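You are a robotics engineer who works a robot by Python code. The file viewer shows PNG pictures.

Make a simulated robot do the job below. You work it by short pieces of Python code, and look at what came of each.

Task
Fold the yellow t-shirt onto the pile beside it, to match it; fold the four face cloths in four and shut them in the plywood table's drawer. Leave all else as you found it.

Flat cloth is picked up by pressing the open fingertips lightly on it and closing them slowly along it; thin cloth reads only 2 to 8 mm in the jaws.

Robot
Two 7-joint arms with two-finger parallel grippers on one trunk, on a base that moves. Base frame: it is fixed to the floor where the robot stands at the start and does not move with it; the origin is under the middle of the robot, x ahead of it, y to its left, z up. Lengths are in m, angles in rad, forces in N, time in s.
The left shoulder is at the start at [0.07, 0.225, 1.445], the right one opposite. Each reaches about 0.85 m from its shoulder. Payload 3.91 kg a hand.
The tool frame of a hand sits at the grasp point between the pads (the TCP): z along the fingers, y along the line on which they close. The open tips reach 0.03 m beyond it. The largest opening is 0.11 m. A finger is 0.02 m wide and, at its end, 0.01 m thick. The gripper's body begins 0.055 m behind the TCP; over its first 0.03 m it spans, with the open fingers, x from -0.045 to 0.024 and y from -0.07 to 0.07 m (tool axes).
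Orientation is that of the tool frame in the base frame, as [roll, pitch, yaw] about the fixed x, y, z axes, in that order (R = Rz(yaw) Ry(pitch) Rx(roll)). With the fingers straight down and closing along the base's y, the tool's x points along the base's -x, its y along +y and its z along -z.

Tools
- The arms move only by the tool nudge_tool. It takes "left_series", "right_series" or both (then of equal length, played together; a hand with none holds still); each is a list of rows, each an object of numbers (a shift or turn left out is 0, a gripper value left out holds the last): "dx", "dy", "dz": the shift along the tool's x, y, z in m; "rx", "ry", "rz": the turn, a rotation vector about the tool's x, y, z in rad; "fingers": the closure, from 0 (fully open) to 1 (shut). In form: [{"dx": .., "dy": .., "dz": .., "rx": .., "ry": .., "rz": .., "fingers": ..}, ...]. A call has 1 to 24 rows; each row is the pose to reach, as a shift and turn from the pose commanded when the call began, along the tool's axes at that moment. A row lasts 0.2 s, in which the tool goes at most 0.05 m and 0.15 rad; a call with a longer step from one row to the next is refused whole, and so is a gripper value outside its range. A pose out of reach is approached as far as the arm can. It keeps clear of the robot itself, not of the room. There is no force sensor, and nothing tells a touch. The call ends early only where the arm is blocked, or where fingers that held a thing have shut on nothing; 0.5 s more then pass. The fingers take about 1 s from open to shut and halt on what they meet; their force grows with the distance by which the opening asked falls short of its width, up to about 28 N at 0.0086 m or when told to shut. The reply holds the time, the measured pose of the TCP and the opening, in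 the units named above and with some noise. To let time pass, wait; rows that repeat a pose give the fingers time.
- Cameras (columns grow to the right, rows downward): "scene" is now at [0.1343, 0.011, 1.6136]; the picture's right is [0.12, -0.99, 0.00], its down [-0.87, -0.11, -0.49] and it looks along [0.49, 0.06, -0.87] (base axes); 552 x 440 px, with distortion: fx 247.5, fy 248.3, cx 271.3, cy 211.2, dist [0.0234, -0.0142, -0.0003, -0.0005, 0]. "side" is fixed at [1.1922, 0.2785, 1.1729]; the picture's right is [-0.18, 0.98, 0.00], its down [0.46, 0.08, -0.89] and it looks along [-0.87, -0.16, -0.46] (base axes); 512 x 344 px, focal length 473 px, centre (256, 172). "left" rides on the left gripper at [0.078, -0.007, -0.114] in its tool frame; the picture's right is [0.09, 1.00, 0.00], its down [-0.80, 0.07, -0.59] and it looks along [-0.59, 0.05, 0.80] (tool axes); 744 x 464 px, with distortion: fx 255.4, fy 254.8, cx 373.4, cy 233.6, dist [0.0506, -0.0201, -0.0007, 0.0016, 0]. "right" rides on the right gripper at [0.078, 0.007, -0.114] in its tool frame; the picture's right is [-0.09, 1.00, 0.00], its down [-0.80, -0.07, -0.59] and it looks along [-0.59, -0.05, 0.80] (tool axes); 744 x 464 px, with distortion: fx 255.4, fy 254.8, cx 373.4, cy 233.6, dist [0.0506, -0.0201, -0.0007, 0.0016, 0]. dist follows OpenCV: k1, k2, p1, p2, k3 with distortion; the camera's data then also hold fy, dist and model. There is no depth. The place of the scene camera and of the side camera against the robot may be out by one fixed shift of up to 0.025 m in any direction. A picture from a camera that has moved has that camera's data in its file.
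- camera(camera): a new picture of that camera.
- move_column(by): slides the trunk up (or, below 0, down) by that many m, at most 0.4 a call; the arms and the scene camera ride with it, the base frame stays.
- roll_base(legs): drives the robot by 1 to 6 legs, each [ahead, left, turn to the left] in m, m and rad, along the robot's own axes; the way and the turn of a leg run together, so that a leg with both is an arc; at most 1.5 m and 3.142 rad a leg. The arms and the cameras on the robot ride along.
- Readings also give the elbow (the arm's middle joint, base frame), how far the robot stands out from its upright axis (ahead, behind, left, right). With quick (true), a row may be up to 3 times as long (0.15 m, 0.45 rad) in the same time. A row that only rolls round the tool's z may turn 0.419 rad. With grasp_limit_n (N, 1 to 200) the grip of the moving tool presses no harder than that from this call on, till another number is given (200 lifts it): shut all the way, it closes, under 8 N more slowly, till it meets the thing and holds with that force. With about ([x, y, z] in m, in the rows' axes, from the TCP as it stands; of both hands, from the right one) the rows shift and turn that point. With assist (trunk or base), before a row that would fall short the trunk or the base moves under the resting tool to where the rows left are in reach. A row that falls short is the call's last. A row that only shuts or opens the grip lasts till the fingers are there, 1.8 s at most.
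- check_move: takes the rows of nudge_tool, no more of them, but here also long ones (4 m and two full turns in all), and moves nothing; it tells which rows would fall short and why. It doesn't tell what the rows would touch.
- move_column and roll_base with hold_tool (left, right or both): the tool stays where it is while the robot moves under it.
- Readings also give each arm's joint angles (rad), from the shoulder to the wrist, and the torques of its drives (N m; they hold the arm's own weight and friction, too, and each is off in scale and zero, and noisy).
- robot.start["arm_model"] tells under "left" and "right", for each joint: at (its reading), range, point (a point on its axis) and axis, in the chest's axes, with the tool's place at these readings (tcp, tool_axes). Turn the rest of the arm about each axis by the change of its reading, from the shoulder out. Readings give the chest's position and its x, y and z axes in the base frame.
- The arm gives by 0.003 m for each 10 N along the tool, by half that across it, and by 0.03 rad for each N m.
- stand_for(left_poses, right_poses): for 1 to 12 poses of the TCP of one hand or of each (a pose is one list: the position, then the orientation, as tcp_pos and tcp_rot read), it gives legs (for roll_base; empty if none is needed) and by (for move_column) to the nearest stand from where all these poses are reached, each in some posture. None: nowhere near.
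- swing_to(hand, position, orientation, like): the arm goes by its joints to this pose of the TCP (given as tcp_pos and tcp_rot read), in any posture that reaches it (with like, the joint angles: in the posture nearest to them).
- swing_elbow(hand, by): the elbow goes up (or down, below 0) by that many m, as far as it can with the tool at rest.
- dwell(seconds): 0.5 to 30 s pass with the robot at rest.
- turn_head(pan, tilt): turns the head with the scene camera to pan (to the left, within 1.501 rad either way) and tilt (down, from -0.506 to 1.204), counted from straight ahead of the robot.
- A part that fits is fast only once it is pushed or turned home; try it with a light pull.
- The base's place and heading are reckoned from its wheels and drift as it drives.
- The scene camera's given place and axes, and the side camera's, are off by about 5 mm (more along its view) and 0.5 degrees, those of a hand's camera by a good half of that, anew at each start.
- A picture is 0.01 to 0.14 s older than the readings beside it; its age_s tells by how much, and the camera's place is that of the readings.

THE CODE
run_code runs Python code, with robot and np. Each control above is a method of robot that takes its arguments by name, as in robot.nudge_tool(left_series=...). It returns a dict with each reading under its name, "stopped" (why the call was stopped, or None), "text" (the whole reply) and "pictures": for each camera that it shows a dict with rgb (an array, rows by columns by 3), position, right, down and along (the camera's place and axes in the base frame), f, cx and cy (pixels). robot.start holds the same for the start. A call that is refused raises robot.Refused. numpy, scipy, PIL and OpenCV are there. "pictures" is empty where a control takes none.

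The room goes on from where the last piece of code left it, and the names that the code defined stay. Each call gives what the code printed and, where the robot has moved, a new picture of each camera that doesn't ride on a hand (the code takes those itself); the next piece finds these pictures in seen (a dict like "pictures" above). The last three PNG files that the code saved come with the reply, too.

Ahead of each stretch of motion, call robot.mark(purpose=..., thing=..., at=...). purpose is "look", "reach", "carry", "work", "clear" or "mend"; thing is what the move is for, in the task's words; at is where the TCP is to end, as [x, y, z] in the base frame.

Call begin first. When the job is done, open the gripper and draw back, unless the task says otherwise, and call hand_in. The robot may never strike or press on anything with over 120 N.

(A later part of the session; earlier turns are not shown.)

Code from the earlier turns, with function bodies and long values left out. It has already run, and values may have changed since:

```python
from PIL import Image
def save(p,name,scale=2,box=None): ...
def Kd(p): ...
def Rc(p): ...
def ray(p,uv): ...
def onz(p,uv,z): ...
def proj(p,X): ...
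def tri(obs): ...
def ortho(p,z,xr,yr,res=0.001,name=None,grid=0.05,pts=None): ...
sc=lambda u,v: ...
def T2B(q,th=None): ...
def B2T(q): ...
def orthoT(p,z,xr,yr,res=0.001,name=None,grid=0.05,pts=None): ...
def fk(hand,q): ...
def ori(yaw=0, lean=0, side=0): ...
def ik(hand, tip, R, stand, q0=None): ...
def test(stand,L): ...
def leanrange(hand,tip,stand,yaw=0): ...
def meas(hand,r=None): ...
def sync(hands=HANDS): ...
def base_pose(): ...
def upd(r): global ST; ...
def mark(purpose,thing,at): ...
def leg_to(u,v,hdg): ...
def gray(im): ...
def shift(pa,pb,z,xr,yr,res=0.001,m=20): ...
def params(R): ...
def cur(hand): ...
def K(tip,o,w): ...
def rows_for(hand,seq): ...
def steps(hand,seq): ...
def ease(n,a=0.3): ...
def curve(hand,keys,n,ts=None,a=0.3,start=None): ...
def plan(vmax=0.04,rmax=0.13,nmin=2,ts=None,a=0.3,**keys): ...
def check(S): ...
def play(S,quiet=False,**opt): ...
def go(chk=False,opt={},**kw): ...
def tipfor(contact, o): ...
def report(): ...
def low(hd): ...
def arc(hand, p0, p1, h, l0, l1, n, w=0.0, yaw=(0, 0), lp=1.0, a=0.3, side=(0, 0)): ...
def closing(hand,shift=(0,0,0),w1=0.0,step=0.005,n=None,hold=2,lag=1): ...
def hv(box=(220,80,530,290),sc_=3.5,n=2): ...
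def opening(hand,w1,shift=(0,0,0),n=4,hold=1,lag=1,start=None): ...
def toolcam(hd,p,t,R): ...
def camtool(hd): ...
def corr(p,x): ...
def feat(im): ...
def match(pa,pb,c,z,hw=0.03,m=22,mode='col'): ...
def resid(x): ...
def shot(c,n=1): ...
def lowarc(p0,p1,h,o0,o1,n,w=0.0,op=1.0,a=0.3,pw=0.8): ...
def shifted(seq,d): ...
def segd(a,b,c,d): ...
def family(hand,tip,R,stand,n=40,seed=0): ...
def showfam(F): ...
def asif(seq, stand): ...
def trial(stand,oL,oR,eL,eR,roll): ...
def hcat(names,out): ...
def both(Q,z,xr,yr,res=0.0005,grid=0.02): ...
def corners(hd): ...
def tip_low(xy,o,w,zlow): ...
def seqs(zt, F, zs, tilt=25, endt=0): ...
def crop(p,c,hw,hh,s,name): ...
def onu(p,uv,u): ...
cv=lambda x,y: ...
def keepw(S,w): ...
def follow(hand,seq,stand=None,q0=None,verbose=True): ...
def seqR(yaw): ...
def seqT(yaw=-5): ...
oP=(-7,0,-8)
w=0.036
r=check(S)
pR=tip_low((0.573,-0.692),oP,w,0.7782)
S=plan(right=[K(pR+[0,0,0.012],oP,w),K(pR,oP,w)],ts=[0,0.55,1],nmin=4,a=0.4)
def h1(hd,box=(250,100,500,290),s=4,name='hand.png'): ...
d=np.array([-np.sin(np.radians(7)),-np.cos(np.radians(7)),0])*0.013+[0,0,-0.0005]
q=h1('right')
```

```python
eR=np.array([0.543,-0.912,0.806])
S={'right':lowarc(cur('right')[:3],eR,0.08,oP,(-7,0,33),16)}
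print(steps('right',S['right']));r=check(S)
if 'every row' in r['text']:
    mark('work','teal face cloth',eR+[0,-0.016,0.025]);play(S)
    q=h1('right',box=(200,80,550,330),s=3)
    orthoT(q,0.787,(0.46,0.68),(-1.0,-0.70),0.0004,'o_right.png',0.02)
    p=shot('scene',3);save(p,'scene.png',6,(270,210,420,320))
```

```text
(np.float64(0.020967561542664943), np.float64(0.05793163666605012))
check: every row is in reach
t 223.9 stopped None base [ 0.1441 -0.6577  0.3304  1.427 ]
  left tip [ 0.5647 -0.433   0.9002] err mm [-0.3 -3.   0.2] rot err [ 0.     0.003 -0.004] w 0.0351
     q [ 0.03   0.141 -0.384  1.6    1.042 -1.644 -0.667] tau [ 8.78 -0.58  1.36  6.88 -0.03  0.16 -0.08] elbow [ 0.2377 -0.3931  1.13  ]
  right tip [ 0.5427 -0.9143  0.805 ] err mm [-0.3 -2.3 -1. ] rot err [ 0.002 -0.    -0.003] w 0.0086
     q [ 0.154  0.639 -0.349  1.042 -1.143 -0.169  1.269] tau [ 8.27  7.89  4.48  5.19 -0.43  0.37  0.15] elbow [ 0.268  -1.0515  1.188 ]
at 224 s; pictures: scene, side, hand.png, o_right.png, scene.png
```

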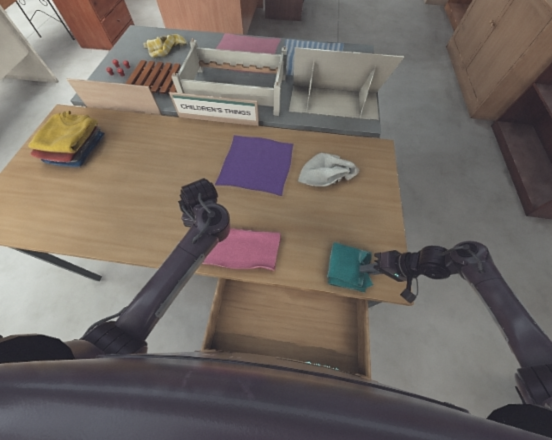

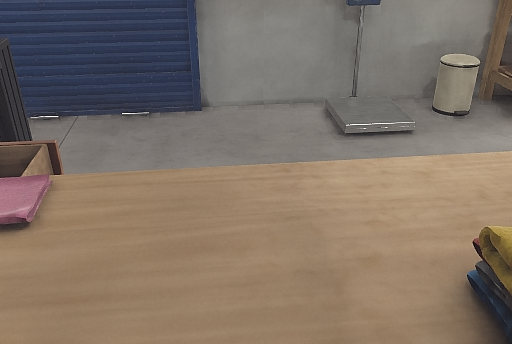

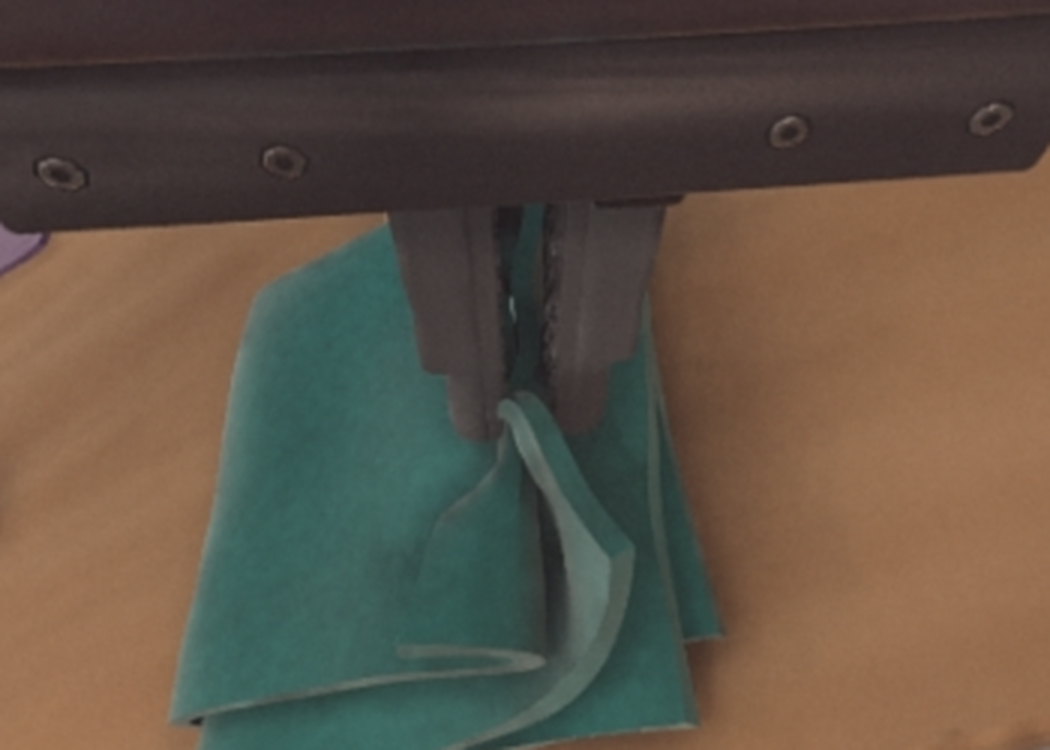

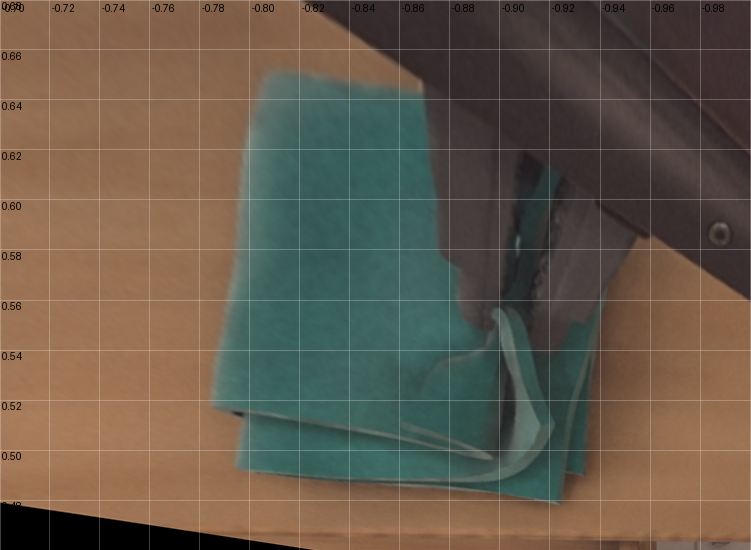

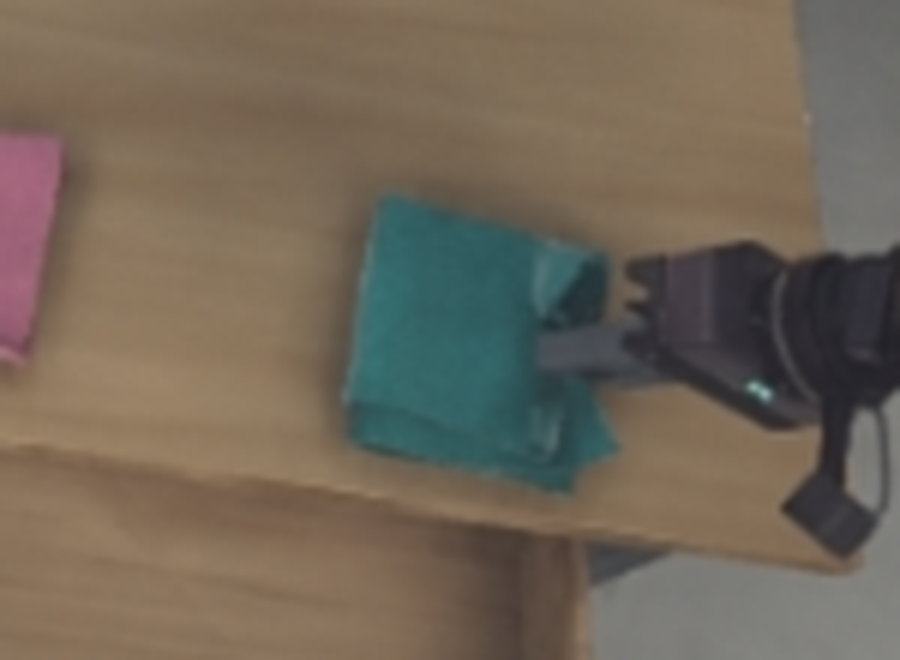

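```python
mark('clear','teal face cloth',eR+[0,-0.022,0.03])
S={'right':opening('right',0.028,shift=(0,-0.007,0.005),n=4,hold=1,lag=1)}
for k in S['right']: k[6]=max(k[6],0.013)
play(S)
q=h1('right',box=(200,80,550,330),s=3)
p=shot('scene',3);save(p,'scene.png',6,(270,210,420,320))
```

```text
t 225.4 stopped None base [ 0.1441 -0.6577  0.3304  1.427 ]
  left tip [ 0.5647 -0.4331  0.9003] err mm [-0.3 -3.1  0.3] rot err [ 0.     0.003 -0.004] w 0.0351
     q [ 0.03   0.141 -0.384  1.6    1.042 -1.644 -0.667] tau [ 8.33 -0.59  1.6   6.87 -0.04  0.17 -0.09] elbow [ 0.2377 -0.3931  1.13  ]
  right tip [ 0.5427 -0.9203  0.81  ] err mm [-0.3 -1.3 -1. ] rot err [ 0.004  0.004 -0.001] w 0.0281
     q [ 0.154  0.653 -0.342  1.045 -1.162 -0.162  1.274] tau [ 9.43  8.78  4.52  4.48 -0.49  0.57  0.05] elbow [ 0.2681 -1.0546  1.191 ]
at 225 s; pictures: scene, side, hand.png, scene.png
```

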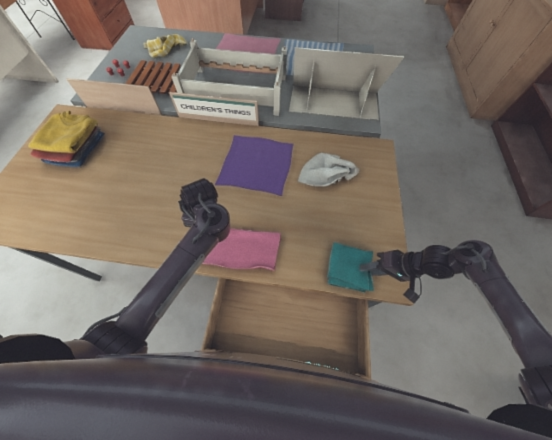

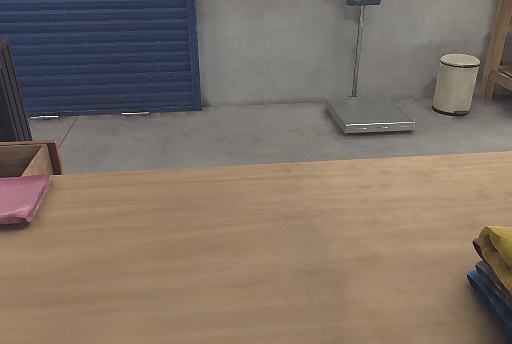

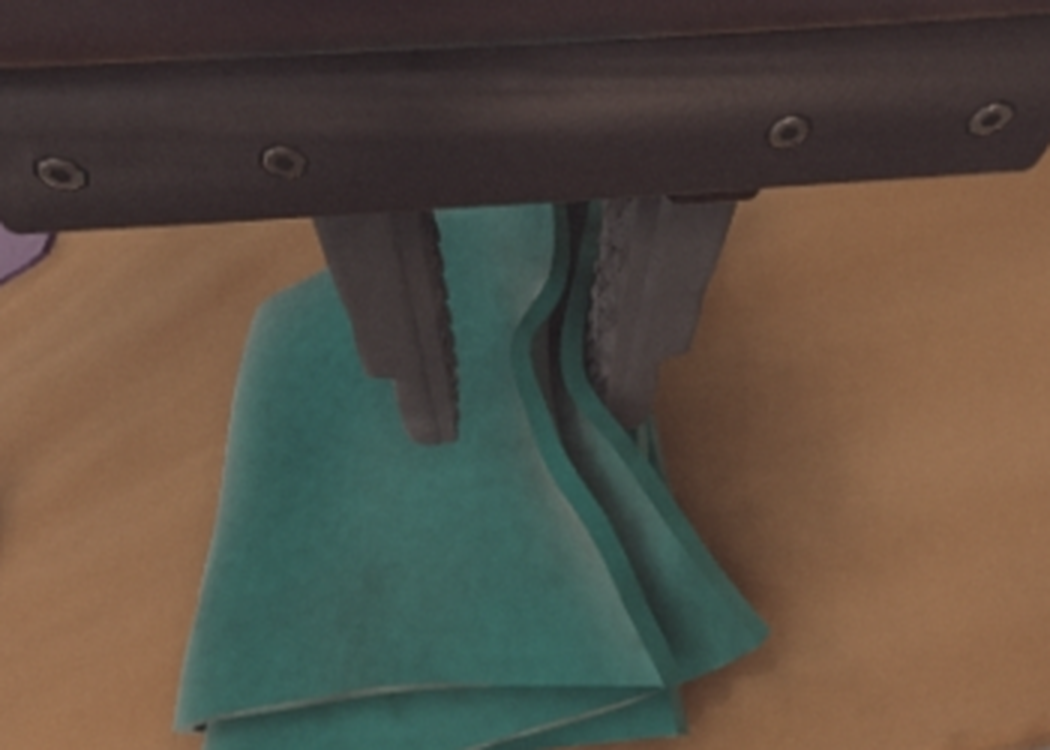

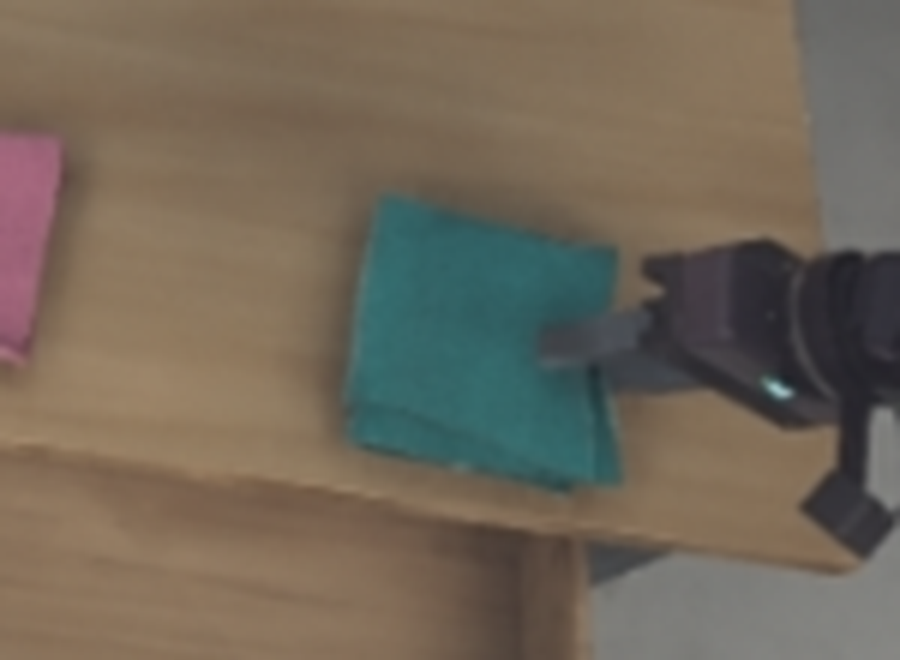

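```python
oC=(-7,0,11.5);w=0.05
S=plan(right=[K((0.548,-0.936,0.811),(-7,0,22),0.045),K((0.553,-0.938,0.806),oC,w)],nmin=5)
mark('reach','teal face cloth',(0.553,-0.942,0.836));play(S);print(corners('right'))
q=h1('right',box=(200,80,550,330),s=3)
orthoT(q,0.787,(0.46,0.68),(-1.0,-0.76),0.0003,'o_right.png',0.02)
```

```text
t 226.6 stopped None base [ 0.1441 -0.6577  0.3304  1.427 ]
  left tip [ 0.5649 -0.4328  0.9002] err mm [-0.1 -2.8  0.2] rot err [-0.002  0.003 -0.004] w 0.0351
     q [ 0.03   0.141 -0.384  1.6    1.042 -1.644 -0.667] tau [ 7.7  -0.3   1.4   7.34 -0.03  0.14 -0.08] elbow [ 0.2377 -0.3931  1.13  ]
  right tip [ 0.5527 -0.9398  0.8052] err mm [-0.3 -1.8 -0.8] rot err [0.004 0.002 0.001] w 0.0501
     q [ 0.178  0.661 -0.45   1.229 -1.077 -0.569  1.459] tau [ 9.76  8.13  4.68  5.71 -0.16  0.12  0.17] elbow [ 0.2732 -1.0551  1.192 ]
[np.float64(0.8103), np.float64(0.7985)]
at 227 s; pictures: scene, side, hand.png, o_right.png
```

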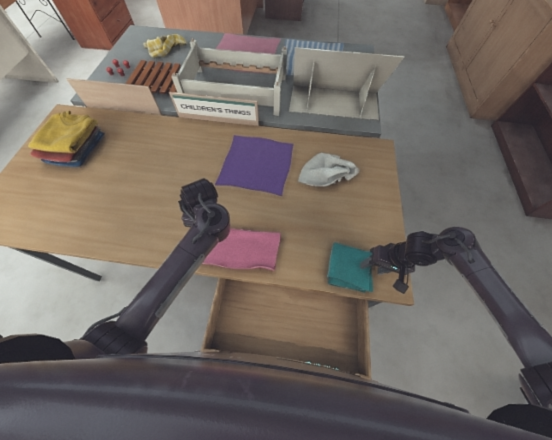

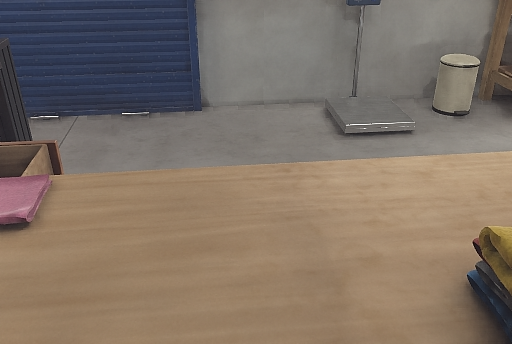

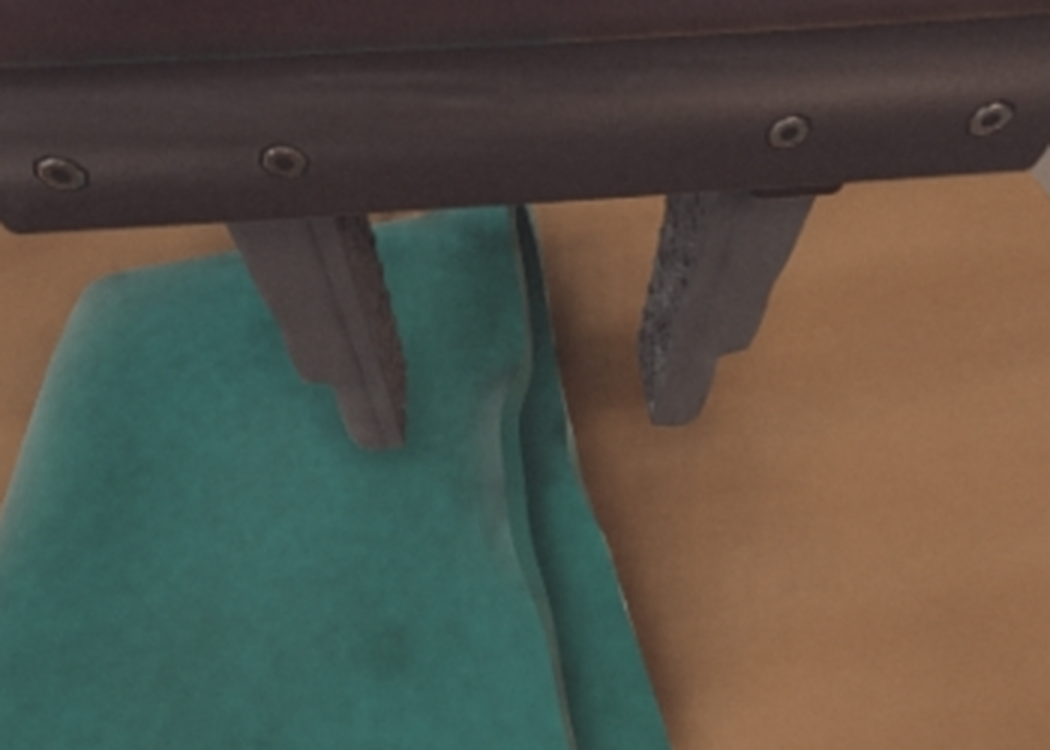

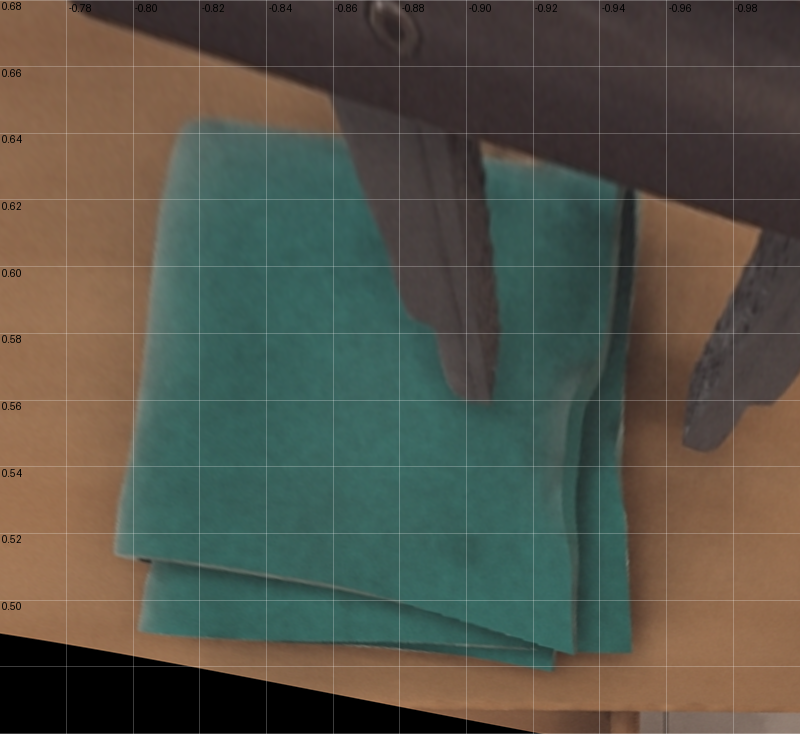

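```python
pR=tip_low((0.556,-0.9265),oC,w,0.7785)
S=plan(right=[K(pR+[0,-0.003,0.009],oC,w),K(pR,oC,w)],ts=[0,0.55,1],nmin=4,a=0.4)
mark('reach','teal face cloth',pR+[0,-0.006,0.03]);play(S);print(corners('right'))
q=h1('right',box=(200,80,550,330),s=3,name='a.png')
```

```text
t 227.8 stopped None base [ 0.144  -0.6578  0.3304  1.4272]
  left tip [ 0.564  -0.4329  0.9004] err mm [-1.  -2.9  0.4] rot err [-0.002  0.003 -0.004] w 0.0351
     q [ 0.03   0.14  -0.382  1.599  1.042 -1.642 -0.668] tau [ 8.99 -0.99  1.74  6.82 -0.12  0.25 -0.1 ] elbow [ 0.2374 -0.3941  1.13  ]
  right tip [ 0.556  -0.9288  0.7873] err mm [ 0.  -2.3  2.3] rot err [ 0.005 -0.003 -0.   ] w 0.0501
     q [ 0.204  0.614 -0.483  1.154 -1.021 -0.571  1.407] tau [ 8.4   4.4   2.37  4.31 -0.04  0.45  0.15] elbow [ 0.2807 -1.0437  1.186 ]
[np.float64(0.7924), np.float64(0.7806)]
at 228 s; pictures: scene, side, a.png
```

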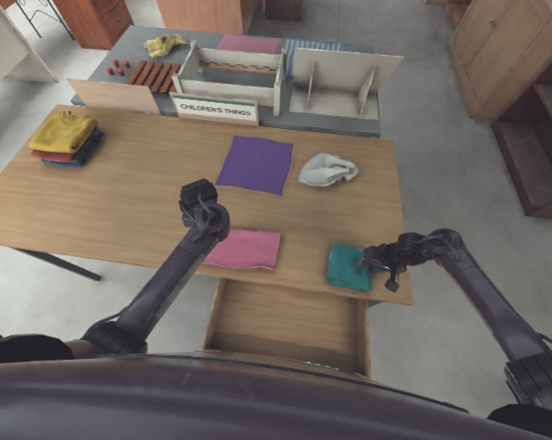

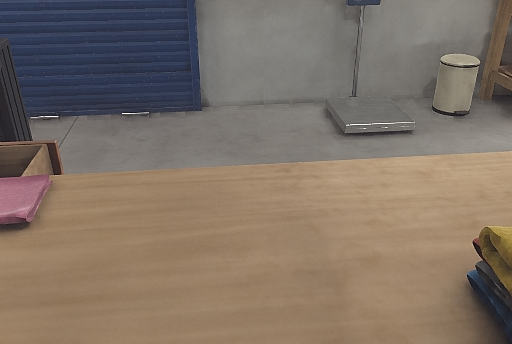

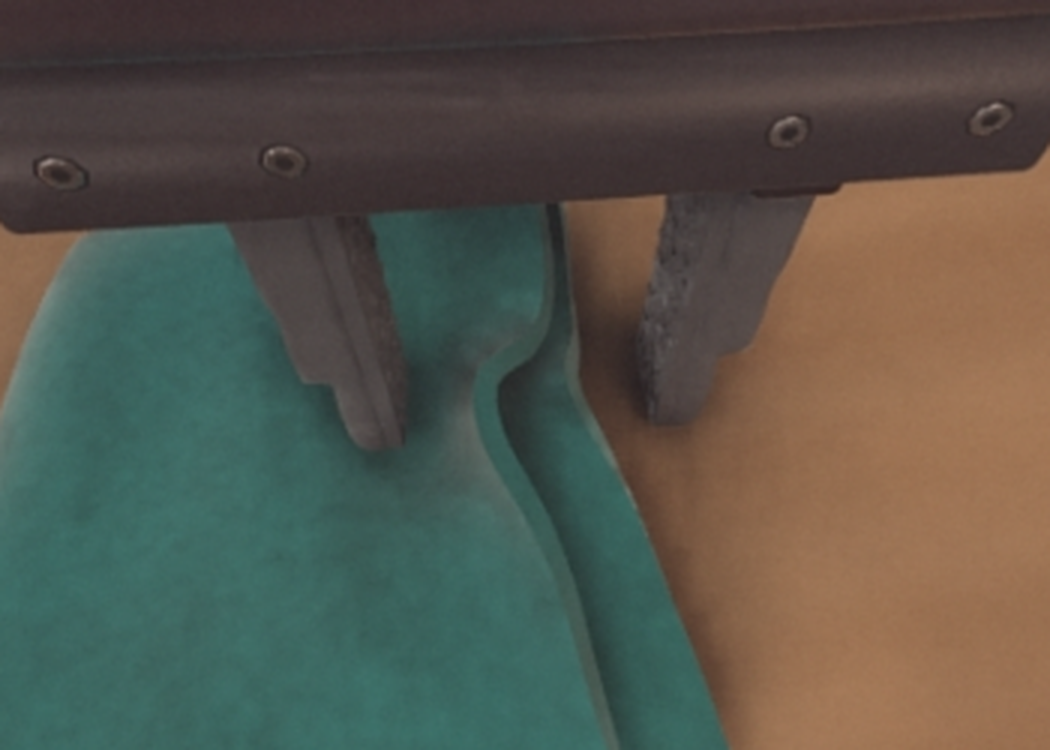

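```python
def closing2(hand,o1,wend,n=7,hold=2,lag=1.1,zlow=0.7785,keep=0.9):
    # close with the inner finger staying put and the outer finger kept on the table
    c=cur(hand);w0=c[6];o0=c[3:6];sg=np.sign(o0[2]);out=[]
    ws=list(np.linspace(w0,wend,n+1)[1:-1])+[0.0]
    yv=ori(o0[0],0,0)[:,1]*sg
    for i in range(n+hold):
        f=np.clip((i+1-lag)/n,0,1);wl=w0+(wend-w0)*f;o=o0+(np.array(o1)-o0)*f
        xy=c[:3]+yv*keep*(w0*np.cos(np.radians(o0[2]))-wl*np.cos(np.radians(o[2])))/2
        out.append(K(tip_low(xy[:2],o,wl,zlow),o,ws[min(i,n-1)]))
    return out
S={'right':closing2('right',(-7,0,19),0.015,n=7)}
print(np.round(np.array(S['right']),4))
mark('work','teal face cloth',S['right'][-1][:3]+[0,-0.01,0.028]);play(S);print(corners('right'))
q=h1('right',box=(200,80,550,330),s=3,name='a.png')
p=shot('scene',3);save(p,'scene.png',6,(270,210,420,320))
```

```text
[[ 0.556  -0.9265  0.7851 -7.      0.     11.5     0.045 ]
 [ 0.5563 -0.9245  0.7851 -7.      0.     12.4643  0.04  ]
 [ 0.5565 -0.9222  0.7851 -7.      0.     13.5357  0.035 ]
 [ 0.5568 -0.92    0.785  -7.      0.     14.6071  0.03  ]
 [ 0.5571 -0.9177  0.7848 -7.      0.     15.6786  0.025 ]
 [ 0.5573 -0.9155  0.7845 -7.      0.     16.75    0.02  ]
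 [ 0.5576 -0.9133  0.7841 -7.      0.     17.8214  0.    ]
 [ 0.5579 -0.9112  0.7836 -7.      0.     18.8929  0.    ]
 [ 0.5579 -0.911   0.7835 -7.      0.     19.      0.    ]]
t 230.6 stopped None base [ 0.1441 -0.6579  0.3304  1.4271]
  left tip [ 0.5644 -0.4326  0.9004] err mm [-0.6 -2.6  0.4] rot err [-0.002  0.003 -0.004] w 0.0351
     q [ 0.031  0.14  -0.382  1.597  1.04  -1.642 -0.668] tau [ 8.17 -0.25  1.38  7.23  0.03  0.12 -0.07] elbow [ 0.2384 -0.3943  1.13  ]
  right tip [ 0.5595 -0.9137  0.7896] err mm [ 1.6 -2.7  6. ] rot err [ 0.004 -0.     0.002] w 0.0101
     q [ 0.209  0.6   -0.445  1.096 -1.051 -0.443  1.358] tau [ 5.09  5.16  1.35  2.79  0.04 -0.16  0.13] elbow [ 0.2828 -1.0402  1.184 ]
[np.float64(0.7912), np.float64(0.7853)]
at 231 s; pictures: scene, side, a.png, scene.png
```

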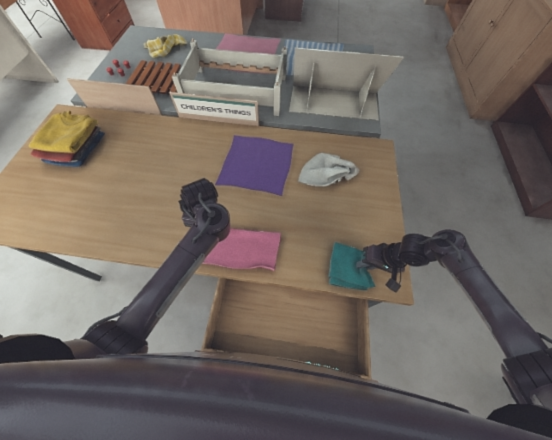

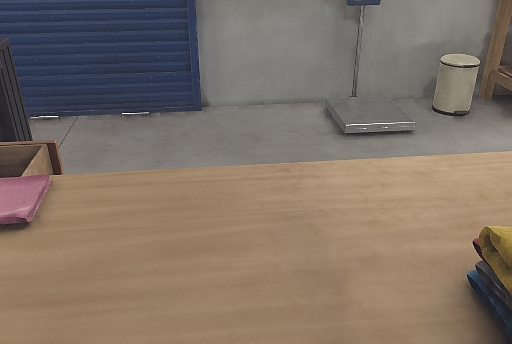

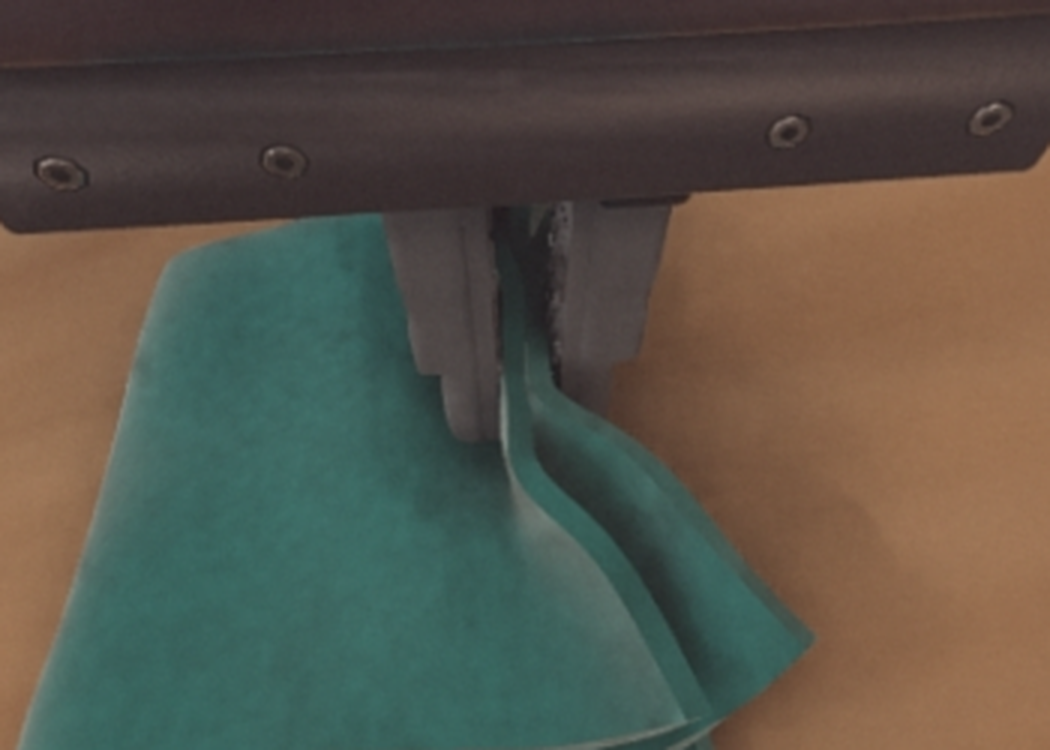

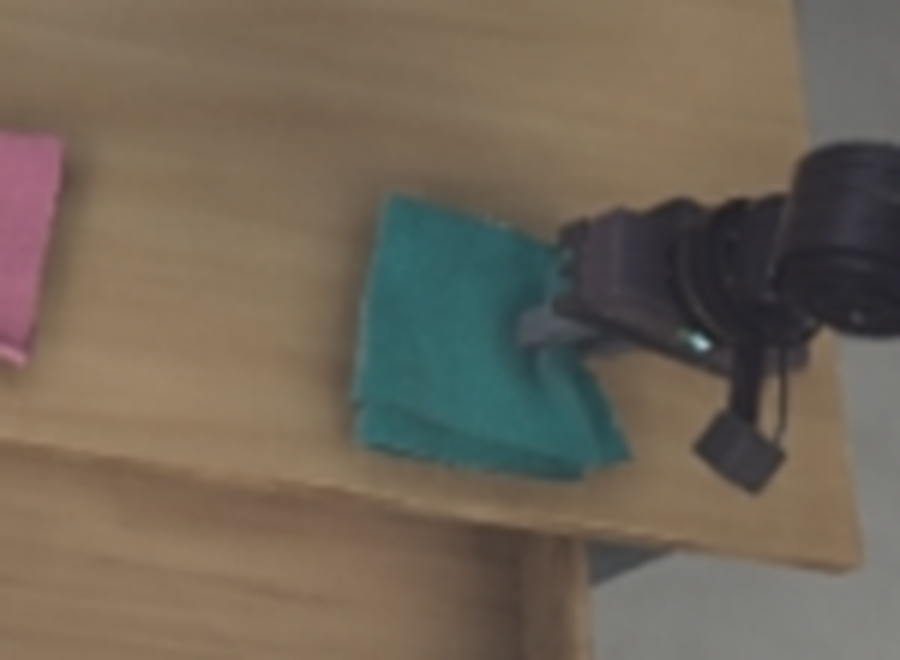

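```python
S=plan(right=[K((0.556,-0.903,0.835),(-7,0,16),0)],nmin=4)
mark('carry','teal face cloth',(0.375,-0.85,0.695));play(S)
q=h1('right',box=(170,20,580,330),s=2.6,name='a.png')
p=shot('scene',3);save(p,'scene.png',6,(270,210,420,320))
```

```text
t 231.9 stopped None base [ 0.1441 -0.6577  0.3304  1.427 ]
  left tip [ 0.5648 -0.4327  0.9003] err mm [-0.2 -2.7  0.3] rot err [ 0.     0.003 -0.004] w 0.0351
     q [ 0.03   0.141 -0.384  1.602  1.042 -1.644 -0.667] tau [ 8.82 -1.04  1.62  7.11 -0.06  0.19 -0.12] elbow [ 0.2377 -0.3931  1.13  ]
  right tip [ 0.5557 -0.9046  0.8345] err mm [-0.3 -1.6 -0.5] rot err [ 0.005 -0.004  0.001] w 0.0086
     q [ 0.155  0.654 -0.403  1.339 -1.154 -0.55   1.548] tau [ 9.87  6.23  4.99  5.72 -0.24  0.3   0.06] elbow [ 0.2681 -1.0546  1.19  ]
at 232 s; pictures: scene, side, a.png, scene.png
```

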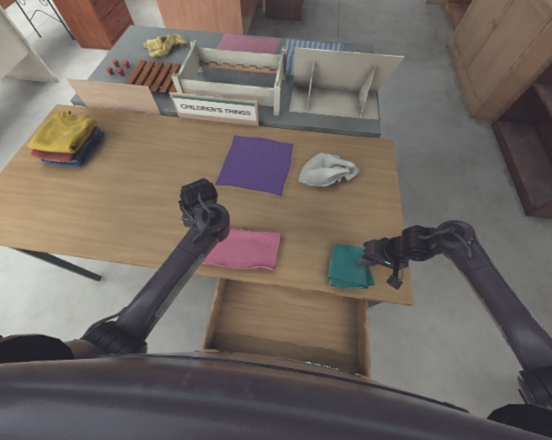

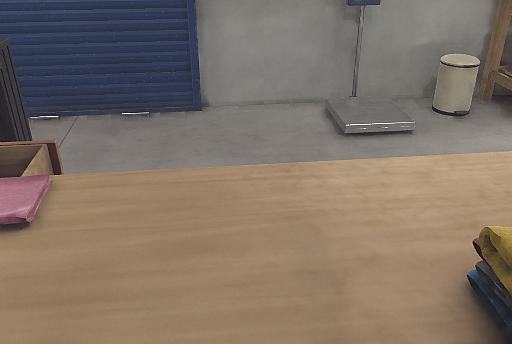

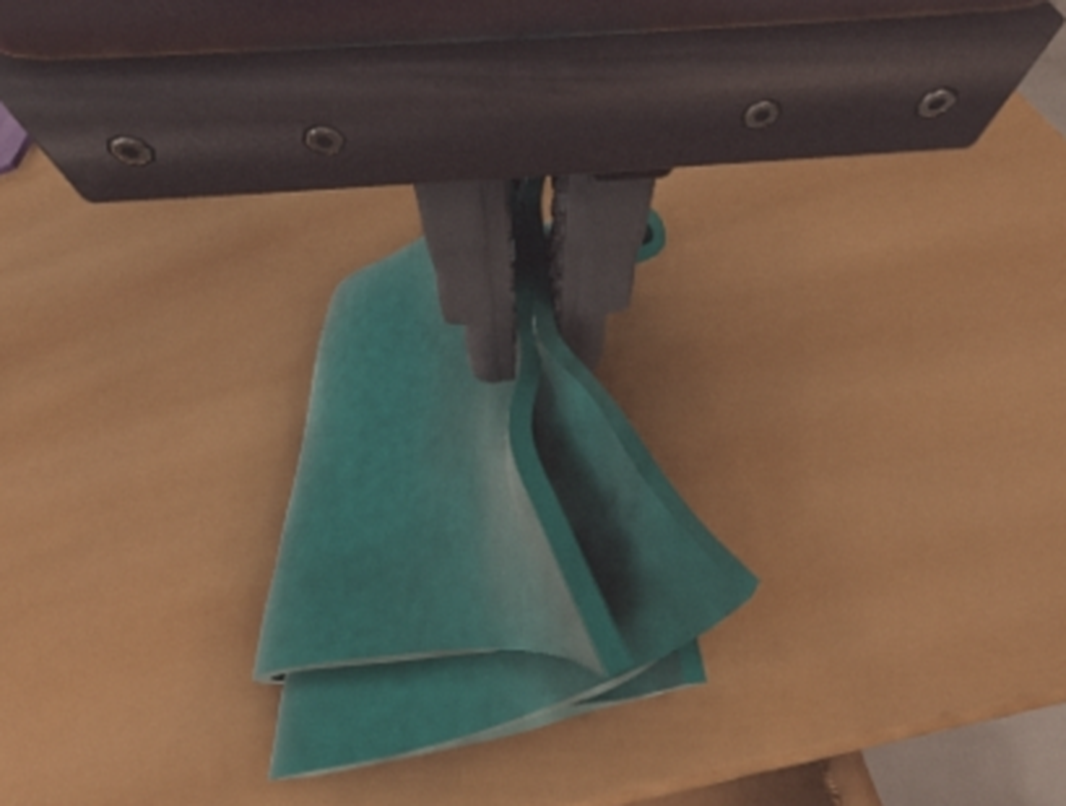

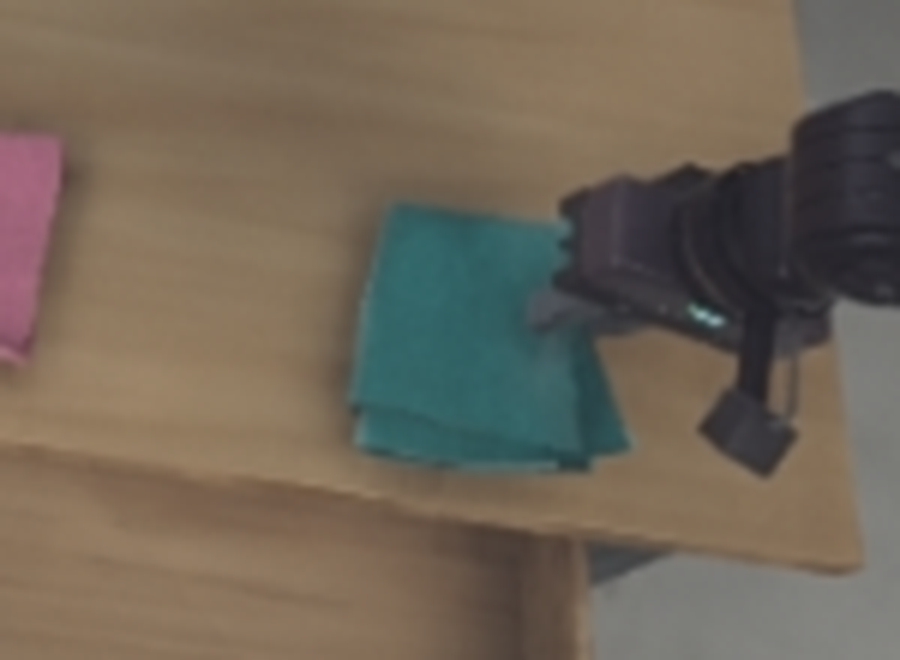

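```python
keys=[K((0.553,-0.85,0.93),(-5,0,20),0),K((0.53,-0.845,1.04),(-2,0,28),0),K((0.43,-0.85,1.04),(0,0,28),0),K((0.375,-0.85,0.98),(0,0,20),0),K((0.372,-0.85,0.925),(0,0,12),0)]
S=plan(right=keys,vmax=0.032);print(len(S['right']));r=check(S)
follow('right',keys)
p=shot('scene',4)
orthoT(p,0.74,(0.2,0.52),(-1.02,-0.38),0.0006,'o_scene.png',0.02)
```

```text
25
check: every row is in reach
[ 0.553 -0.85   0.93  -5.     0.    20.   ] e 0.000 a 0.00 [ 0.2   0.68 -0.37  1.64 -1.42 -0.55  1.89] elb [ 0.28 -1.06  1.2 ] cf 0.159
[ 0.53  -0.845  1.04  -2.     0.    28.   ] e 0.000 a 0.00 [ 0.29  1.   -0.44  1.96 -1.42 -0.14  2.15] elb [ 0.28 -1.13  1.27] cf 0.161
[ 0.43 -0.85  1.04  0.    0.   28.  ] e 0.000 a 0.00 [-0.01  1.44 -0.47  2.31 -0.98 -0.03  2.22] elb [ 0.23 -1.18  1.38] cf 0.165
[ 0.375 -0.85   0.98   0.     0.    20.   ] e 0.000 a 0.00 [-0.13  1.37 -0.61  2.33 -0.9  -0.36  2.13] elb [ 0.22 -1.18  1.35] cf 0.169
[ 0.372 -0.85   0.925  0.     0.    12.   ] e 0.000 a 0.00 [-0.08  1.15 -0.73  2.2  -0.98 -0.63  2.07] elb [ 0.22 -1.15  1.29] cf 0.168
at 232 s; pictures: scene, side, o_scene.png
```

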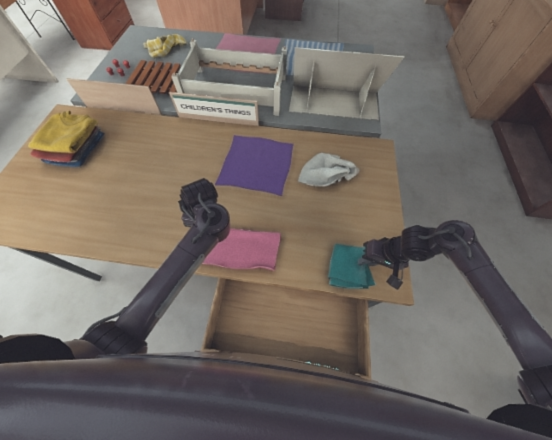

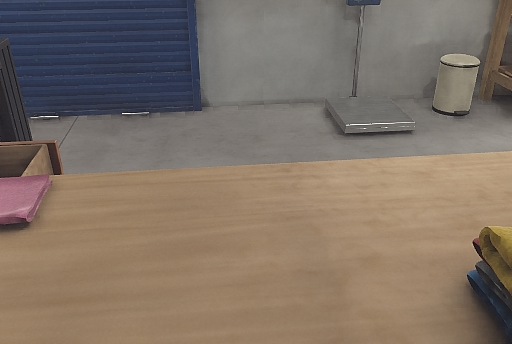

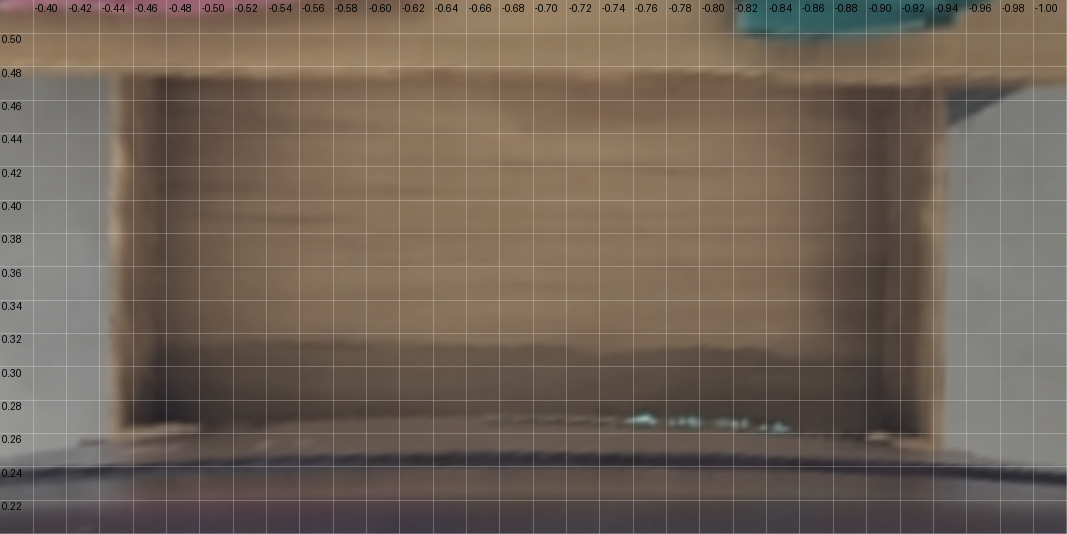

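```python
keys=[K((0.553,-0.85,0.93),(-5,0,20),0),K((0.535,-0.845,1.04),(-2,0,26),0),K((0.43,-0.85,1.05),(0,0,26),0),K((0.372,-0.85,1.015),(0,0,22),0)]
S=plan(right=keys,vmax=0.03);print(len(S['right']));r=check(S)
if 'every row' in r['text']:
    mark('carry','teal face cloth',(0.375,-0.85,0.695));play(S)
    q=h1('right',box=(120,0,640,330),s=2.2,name='a.png')
    p=shot('scene',3);save(p,'scene.png',5,(250,220,460,390))
    ql=shot('left',2);Image.fromarray(ql['rgb']).rotate(180).resize((1116,696)).save('b.png')
```

```text
21
check: every row is in reach
t 236.6 stopped None base [ 0.1441 -0.6577  0.3304  1.4267]
  left tip [ 0.5646 -0.433   0.9004] err mm [-0.4 -3.   0.4] rot err [ 0.     0.003 -0.004] w 0.0351
     q [ 0.031  0.141 -0.384  1.599  1.042 -1.644 -0.668] tau [ 8.59 -1.1   1.68  6.97 -0.09  0.22 -0.1 ] elbow [ 0.2377 -0.3931  1.13  ]
  right tip [ 0.3716 -0.8516  1.0152] err mm [-0.4 -1.6  0.2] rot err [ 0.004  0.002 -0.002] w 0.0085
     q [ 0.136  1.567 -0.848  2.435 -0.801 -0.222  2.208] tau [4.48 9.51 4.27 4.64 0.3  0.41 0.08] elbow [ 0.2286 -1.1785  1.413 ]
at 238 s; pictures: scene, side, a.png, scene.png, b.png
```

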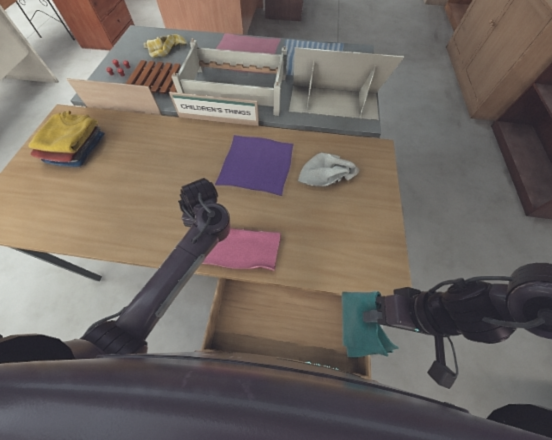

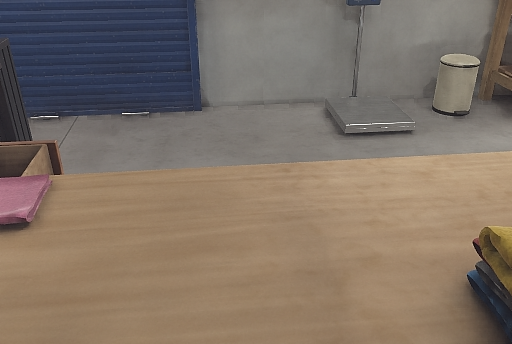

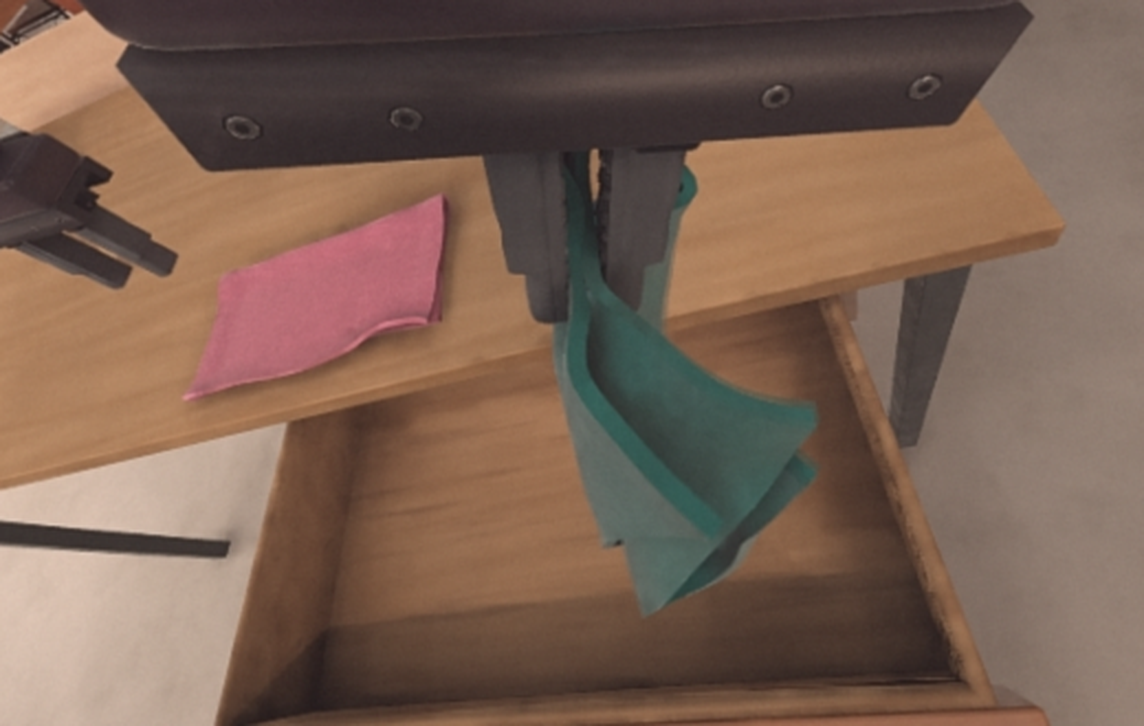

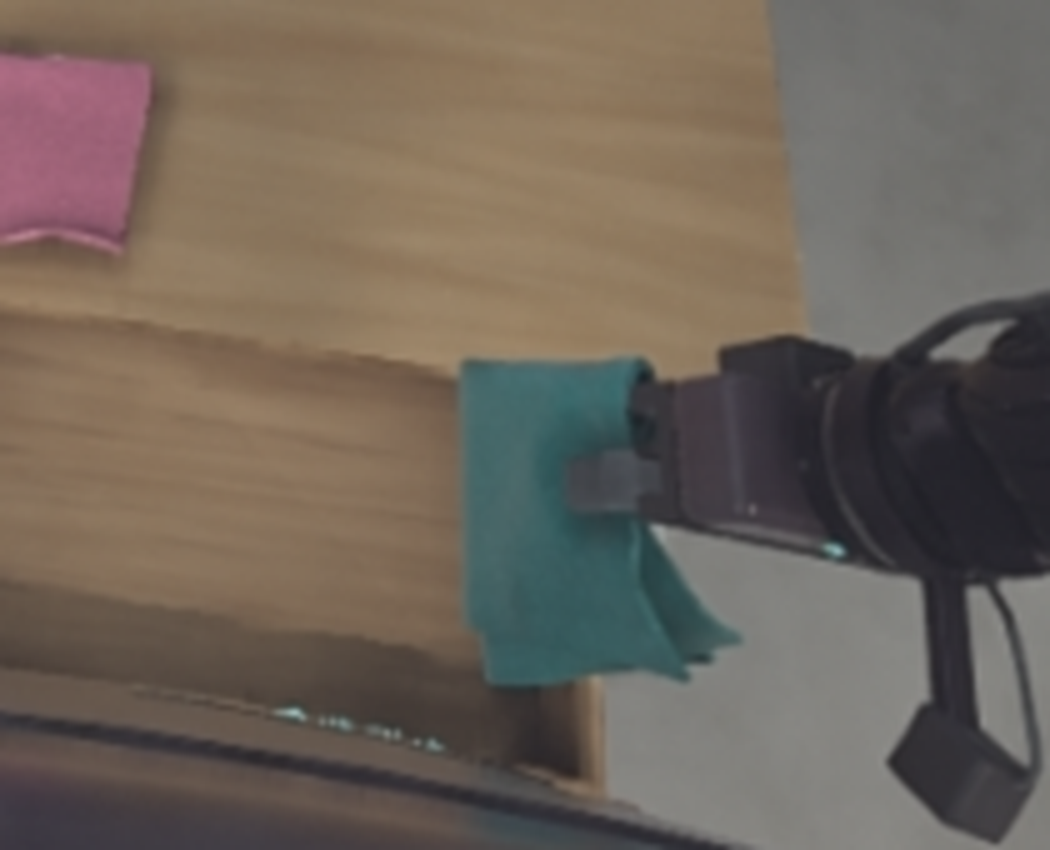

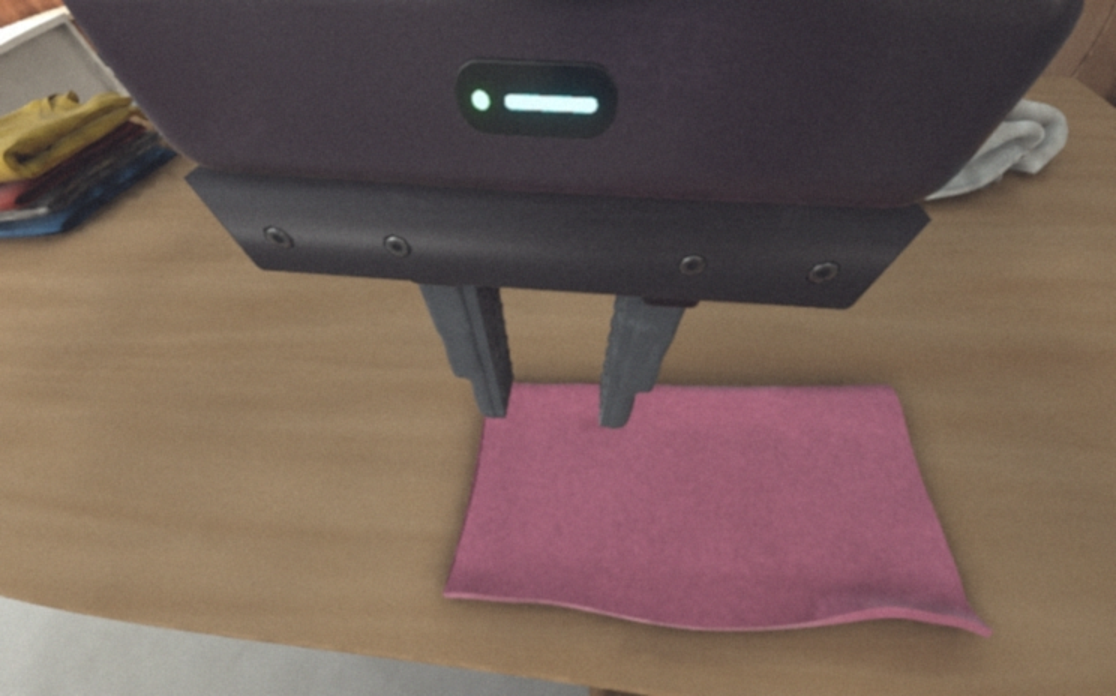

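```python
def hp(x,y,box,s): return (744-1-(744-box[2]+x/s-0.5+0.5/s*0),464-1-(464-box[3]+y/s-0.5))
bx=(120,0,640,330)
def sp(x,y,box=(250,220),s=5): return (box[0]+x/s-0.5,box[1]+y/s-0.5)
for nm,a,b in [('inner fold near',(645,612),(487,684)),('outer fold near',(604,546),(468,626)),('top corner',(720,530),(690,680)),('3rd corner',(816,420),(742,638)),('low corner',(816,468),(714,656))]:
    try: print(nm,tri([(q,hp(*a,bx,2.2)),(p,sp(*b))]))
    except Exception as e: print(e);break
q2=h1('right',box=(280,40,460,220),s=6,name='a.png')
```

```text
inner fold near (array([ 0.5187, -0.7124,  0.9229]), [array([-0.2, -2. ]), array([-0. , -0.6])])
outer fold near (array([ 0.536 , -0.6967,  0.9298]), [array([ 0., -0.]), array([-0., -0.])])
top corner (array([ 0.5418, -0.7576,  1.0304]), [array([-0.1, -1.1]), array([ 0. , -0.2])])
3rd corner (array([ 0.5643, -0.7745,  1.0281]), [array([-0. ,  0.6]), array([-0. ,  0.1])])
low corner (array([ 0.5577, -0.773 ,  1.0091]), [array([-0.1, -1.6]), array([ 0.1, -0.4])])
at 238 s; pictures: a.png
```

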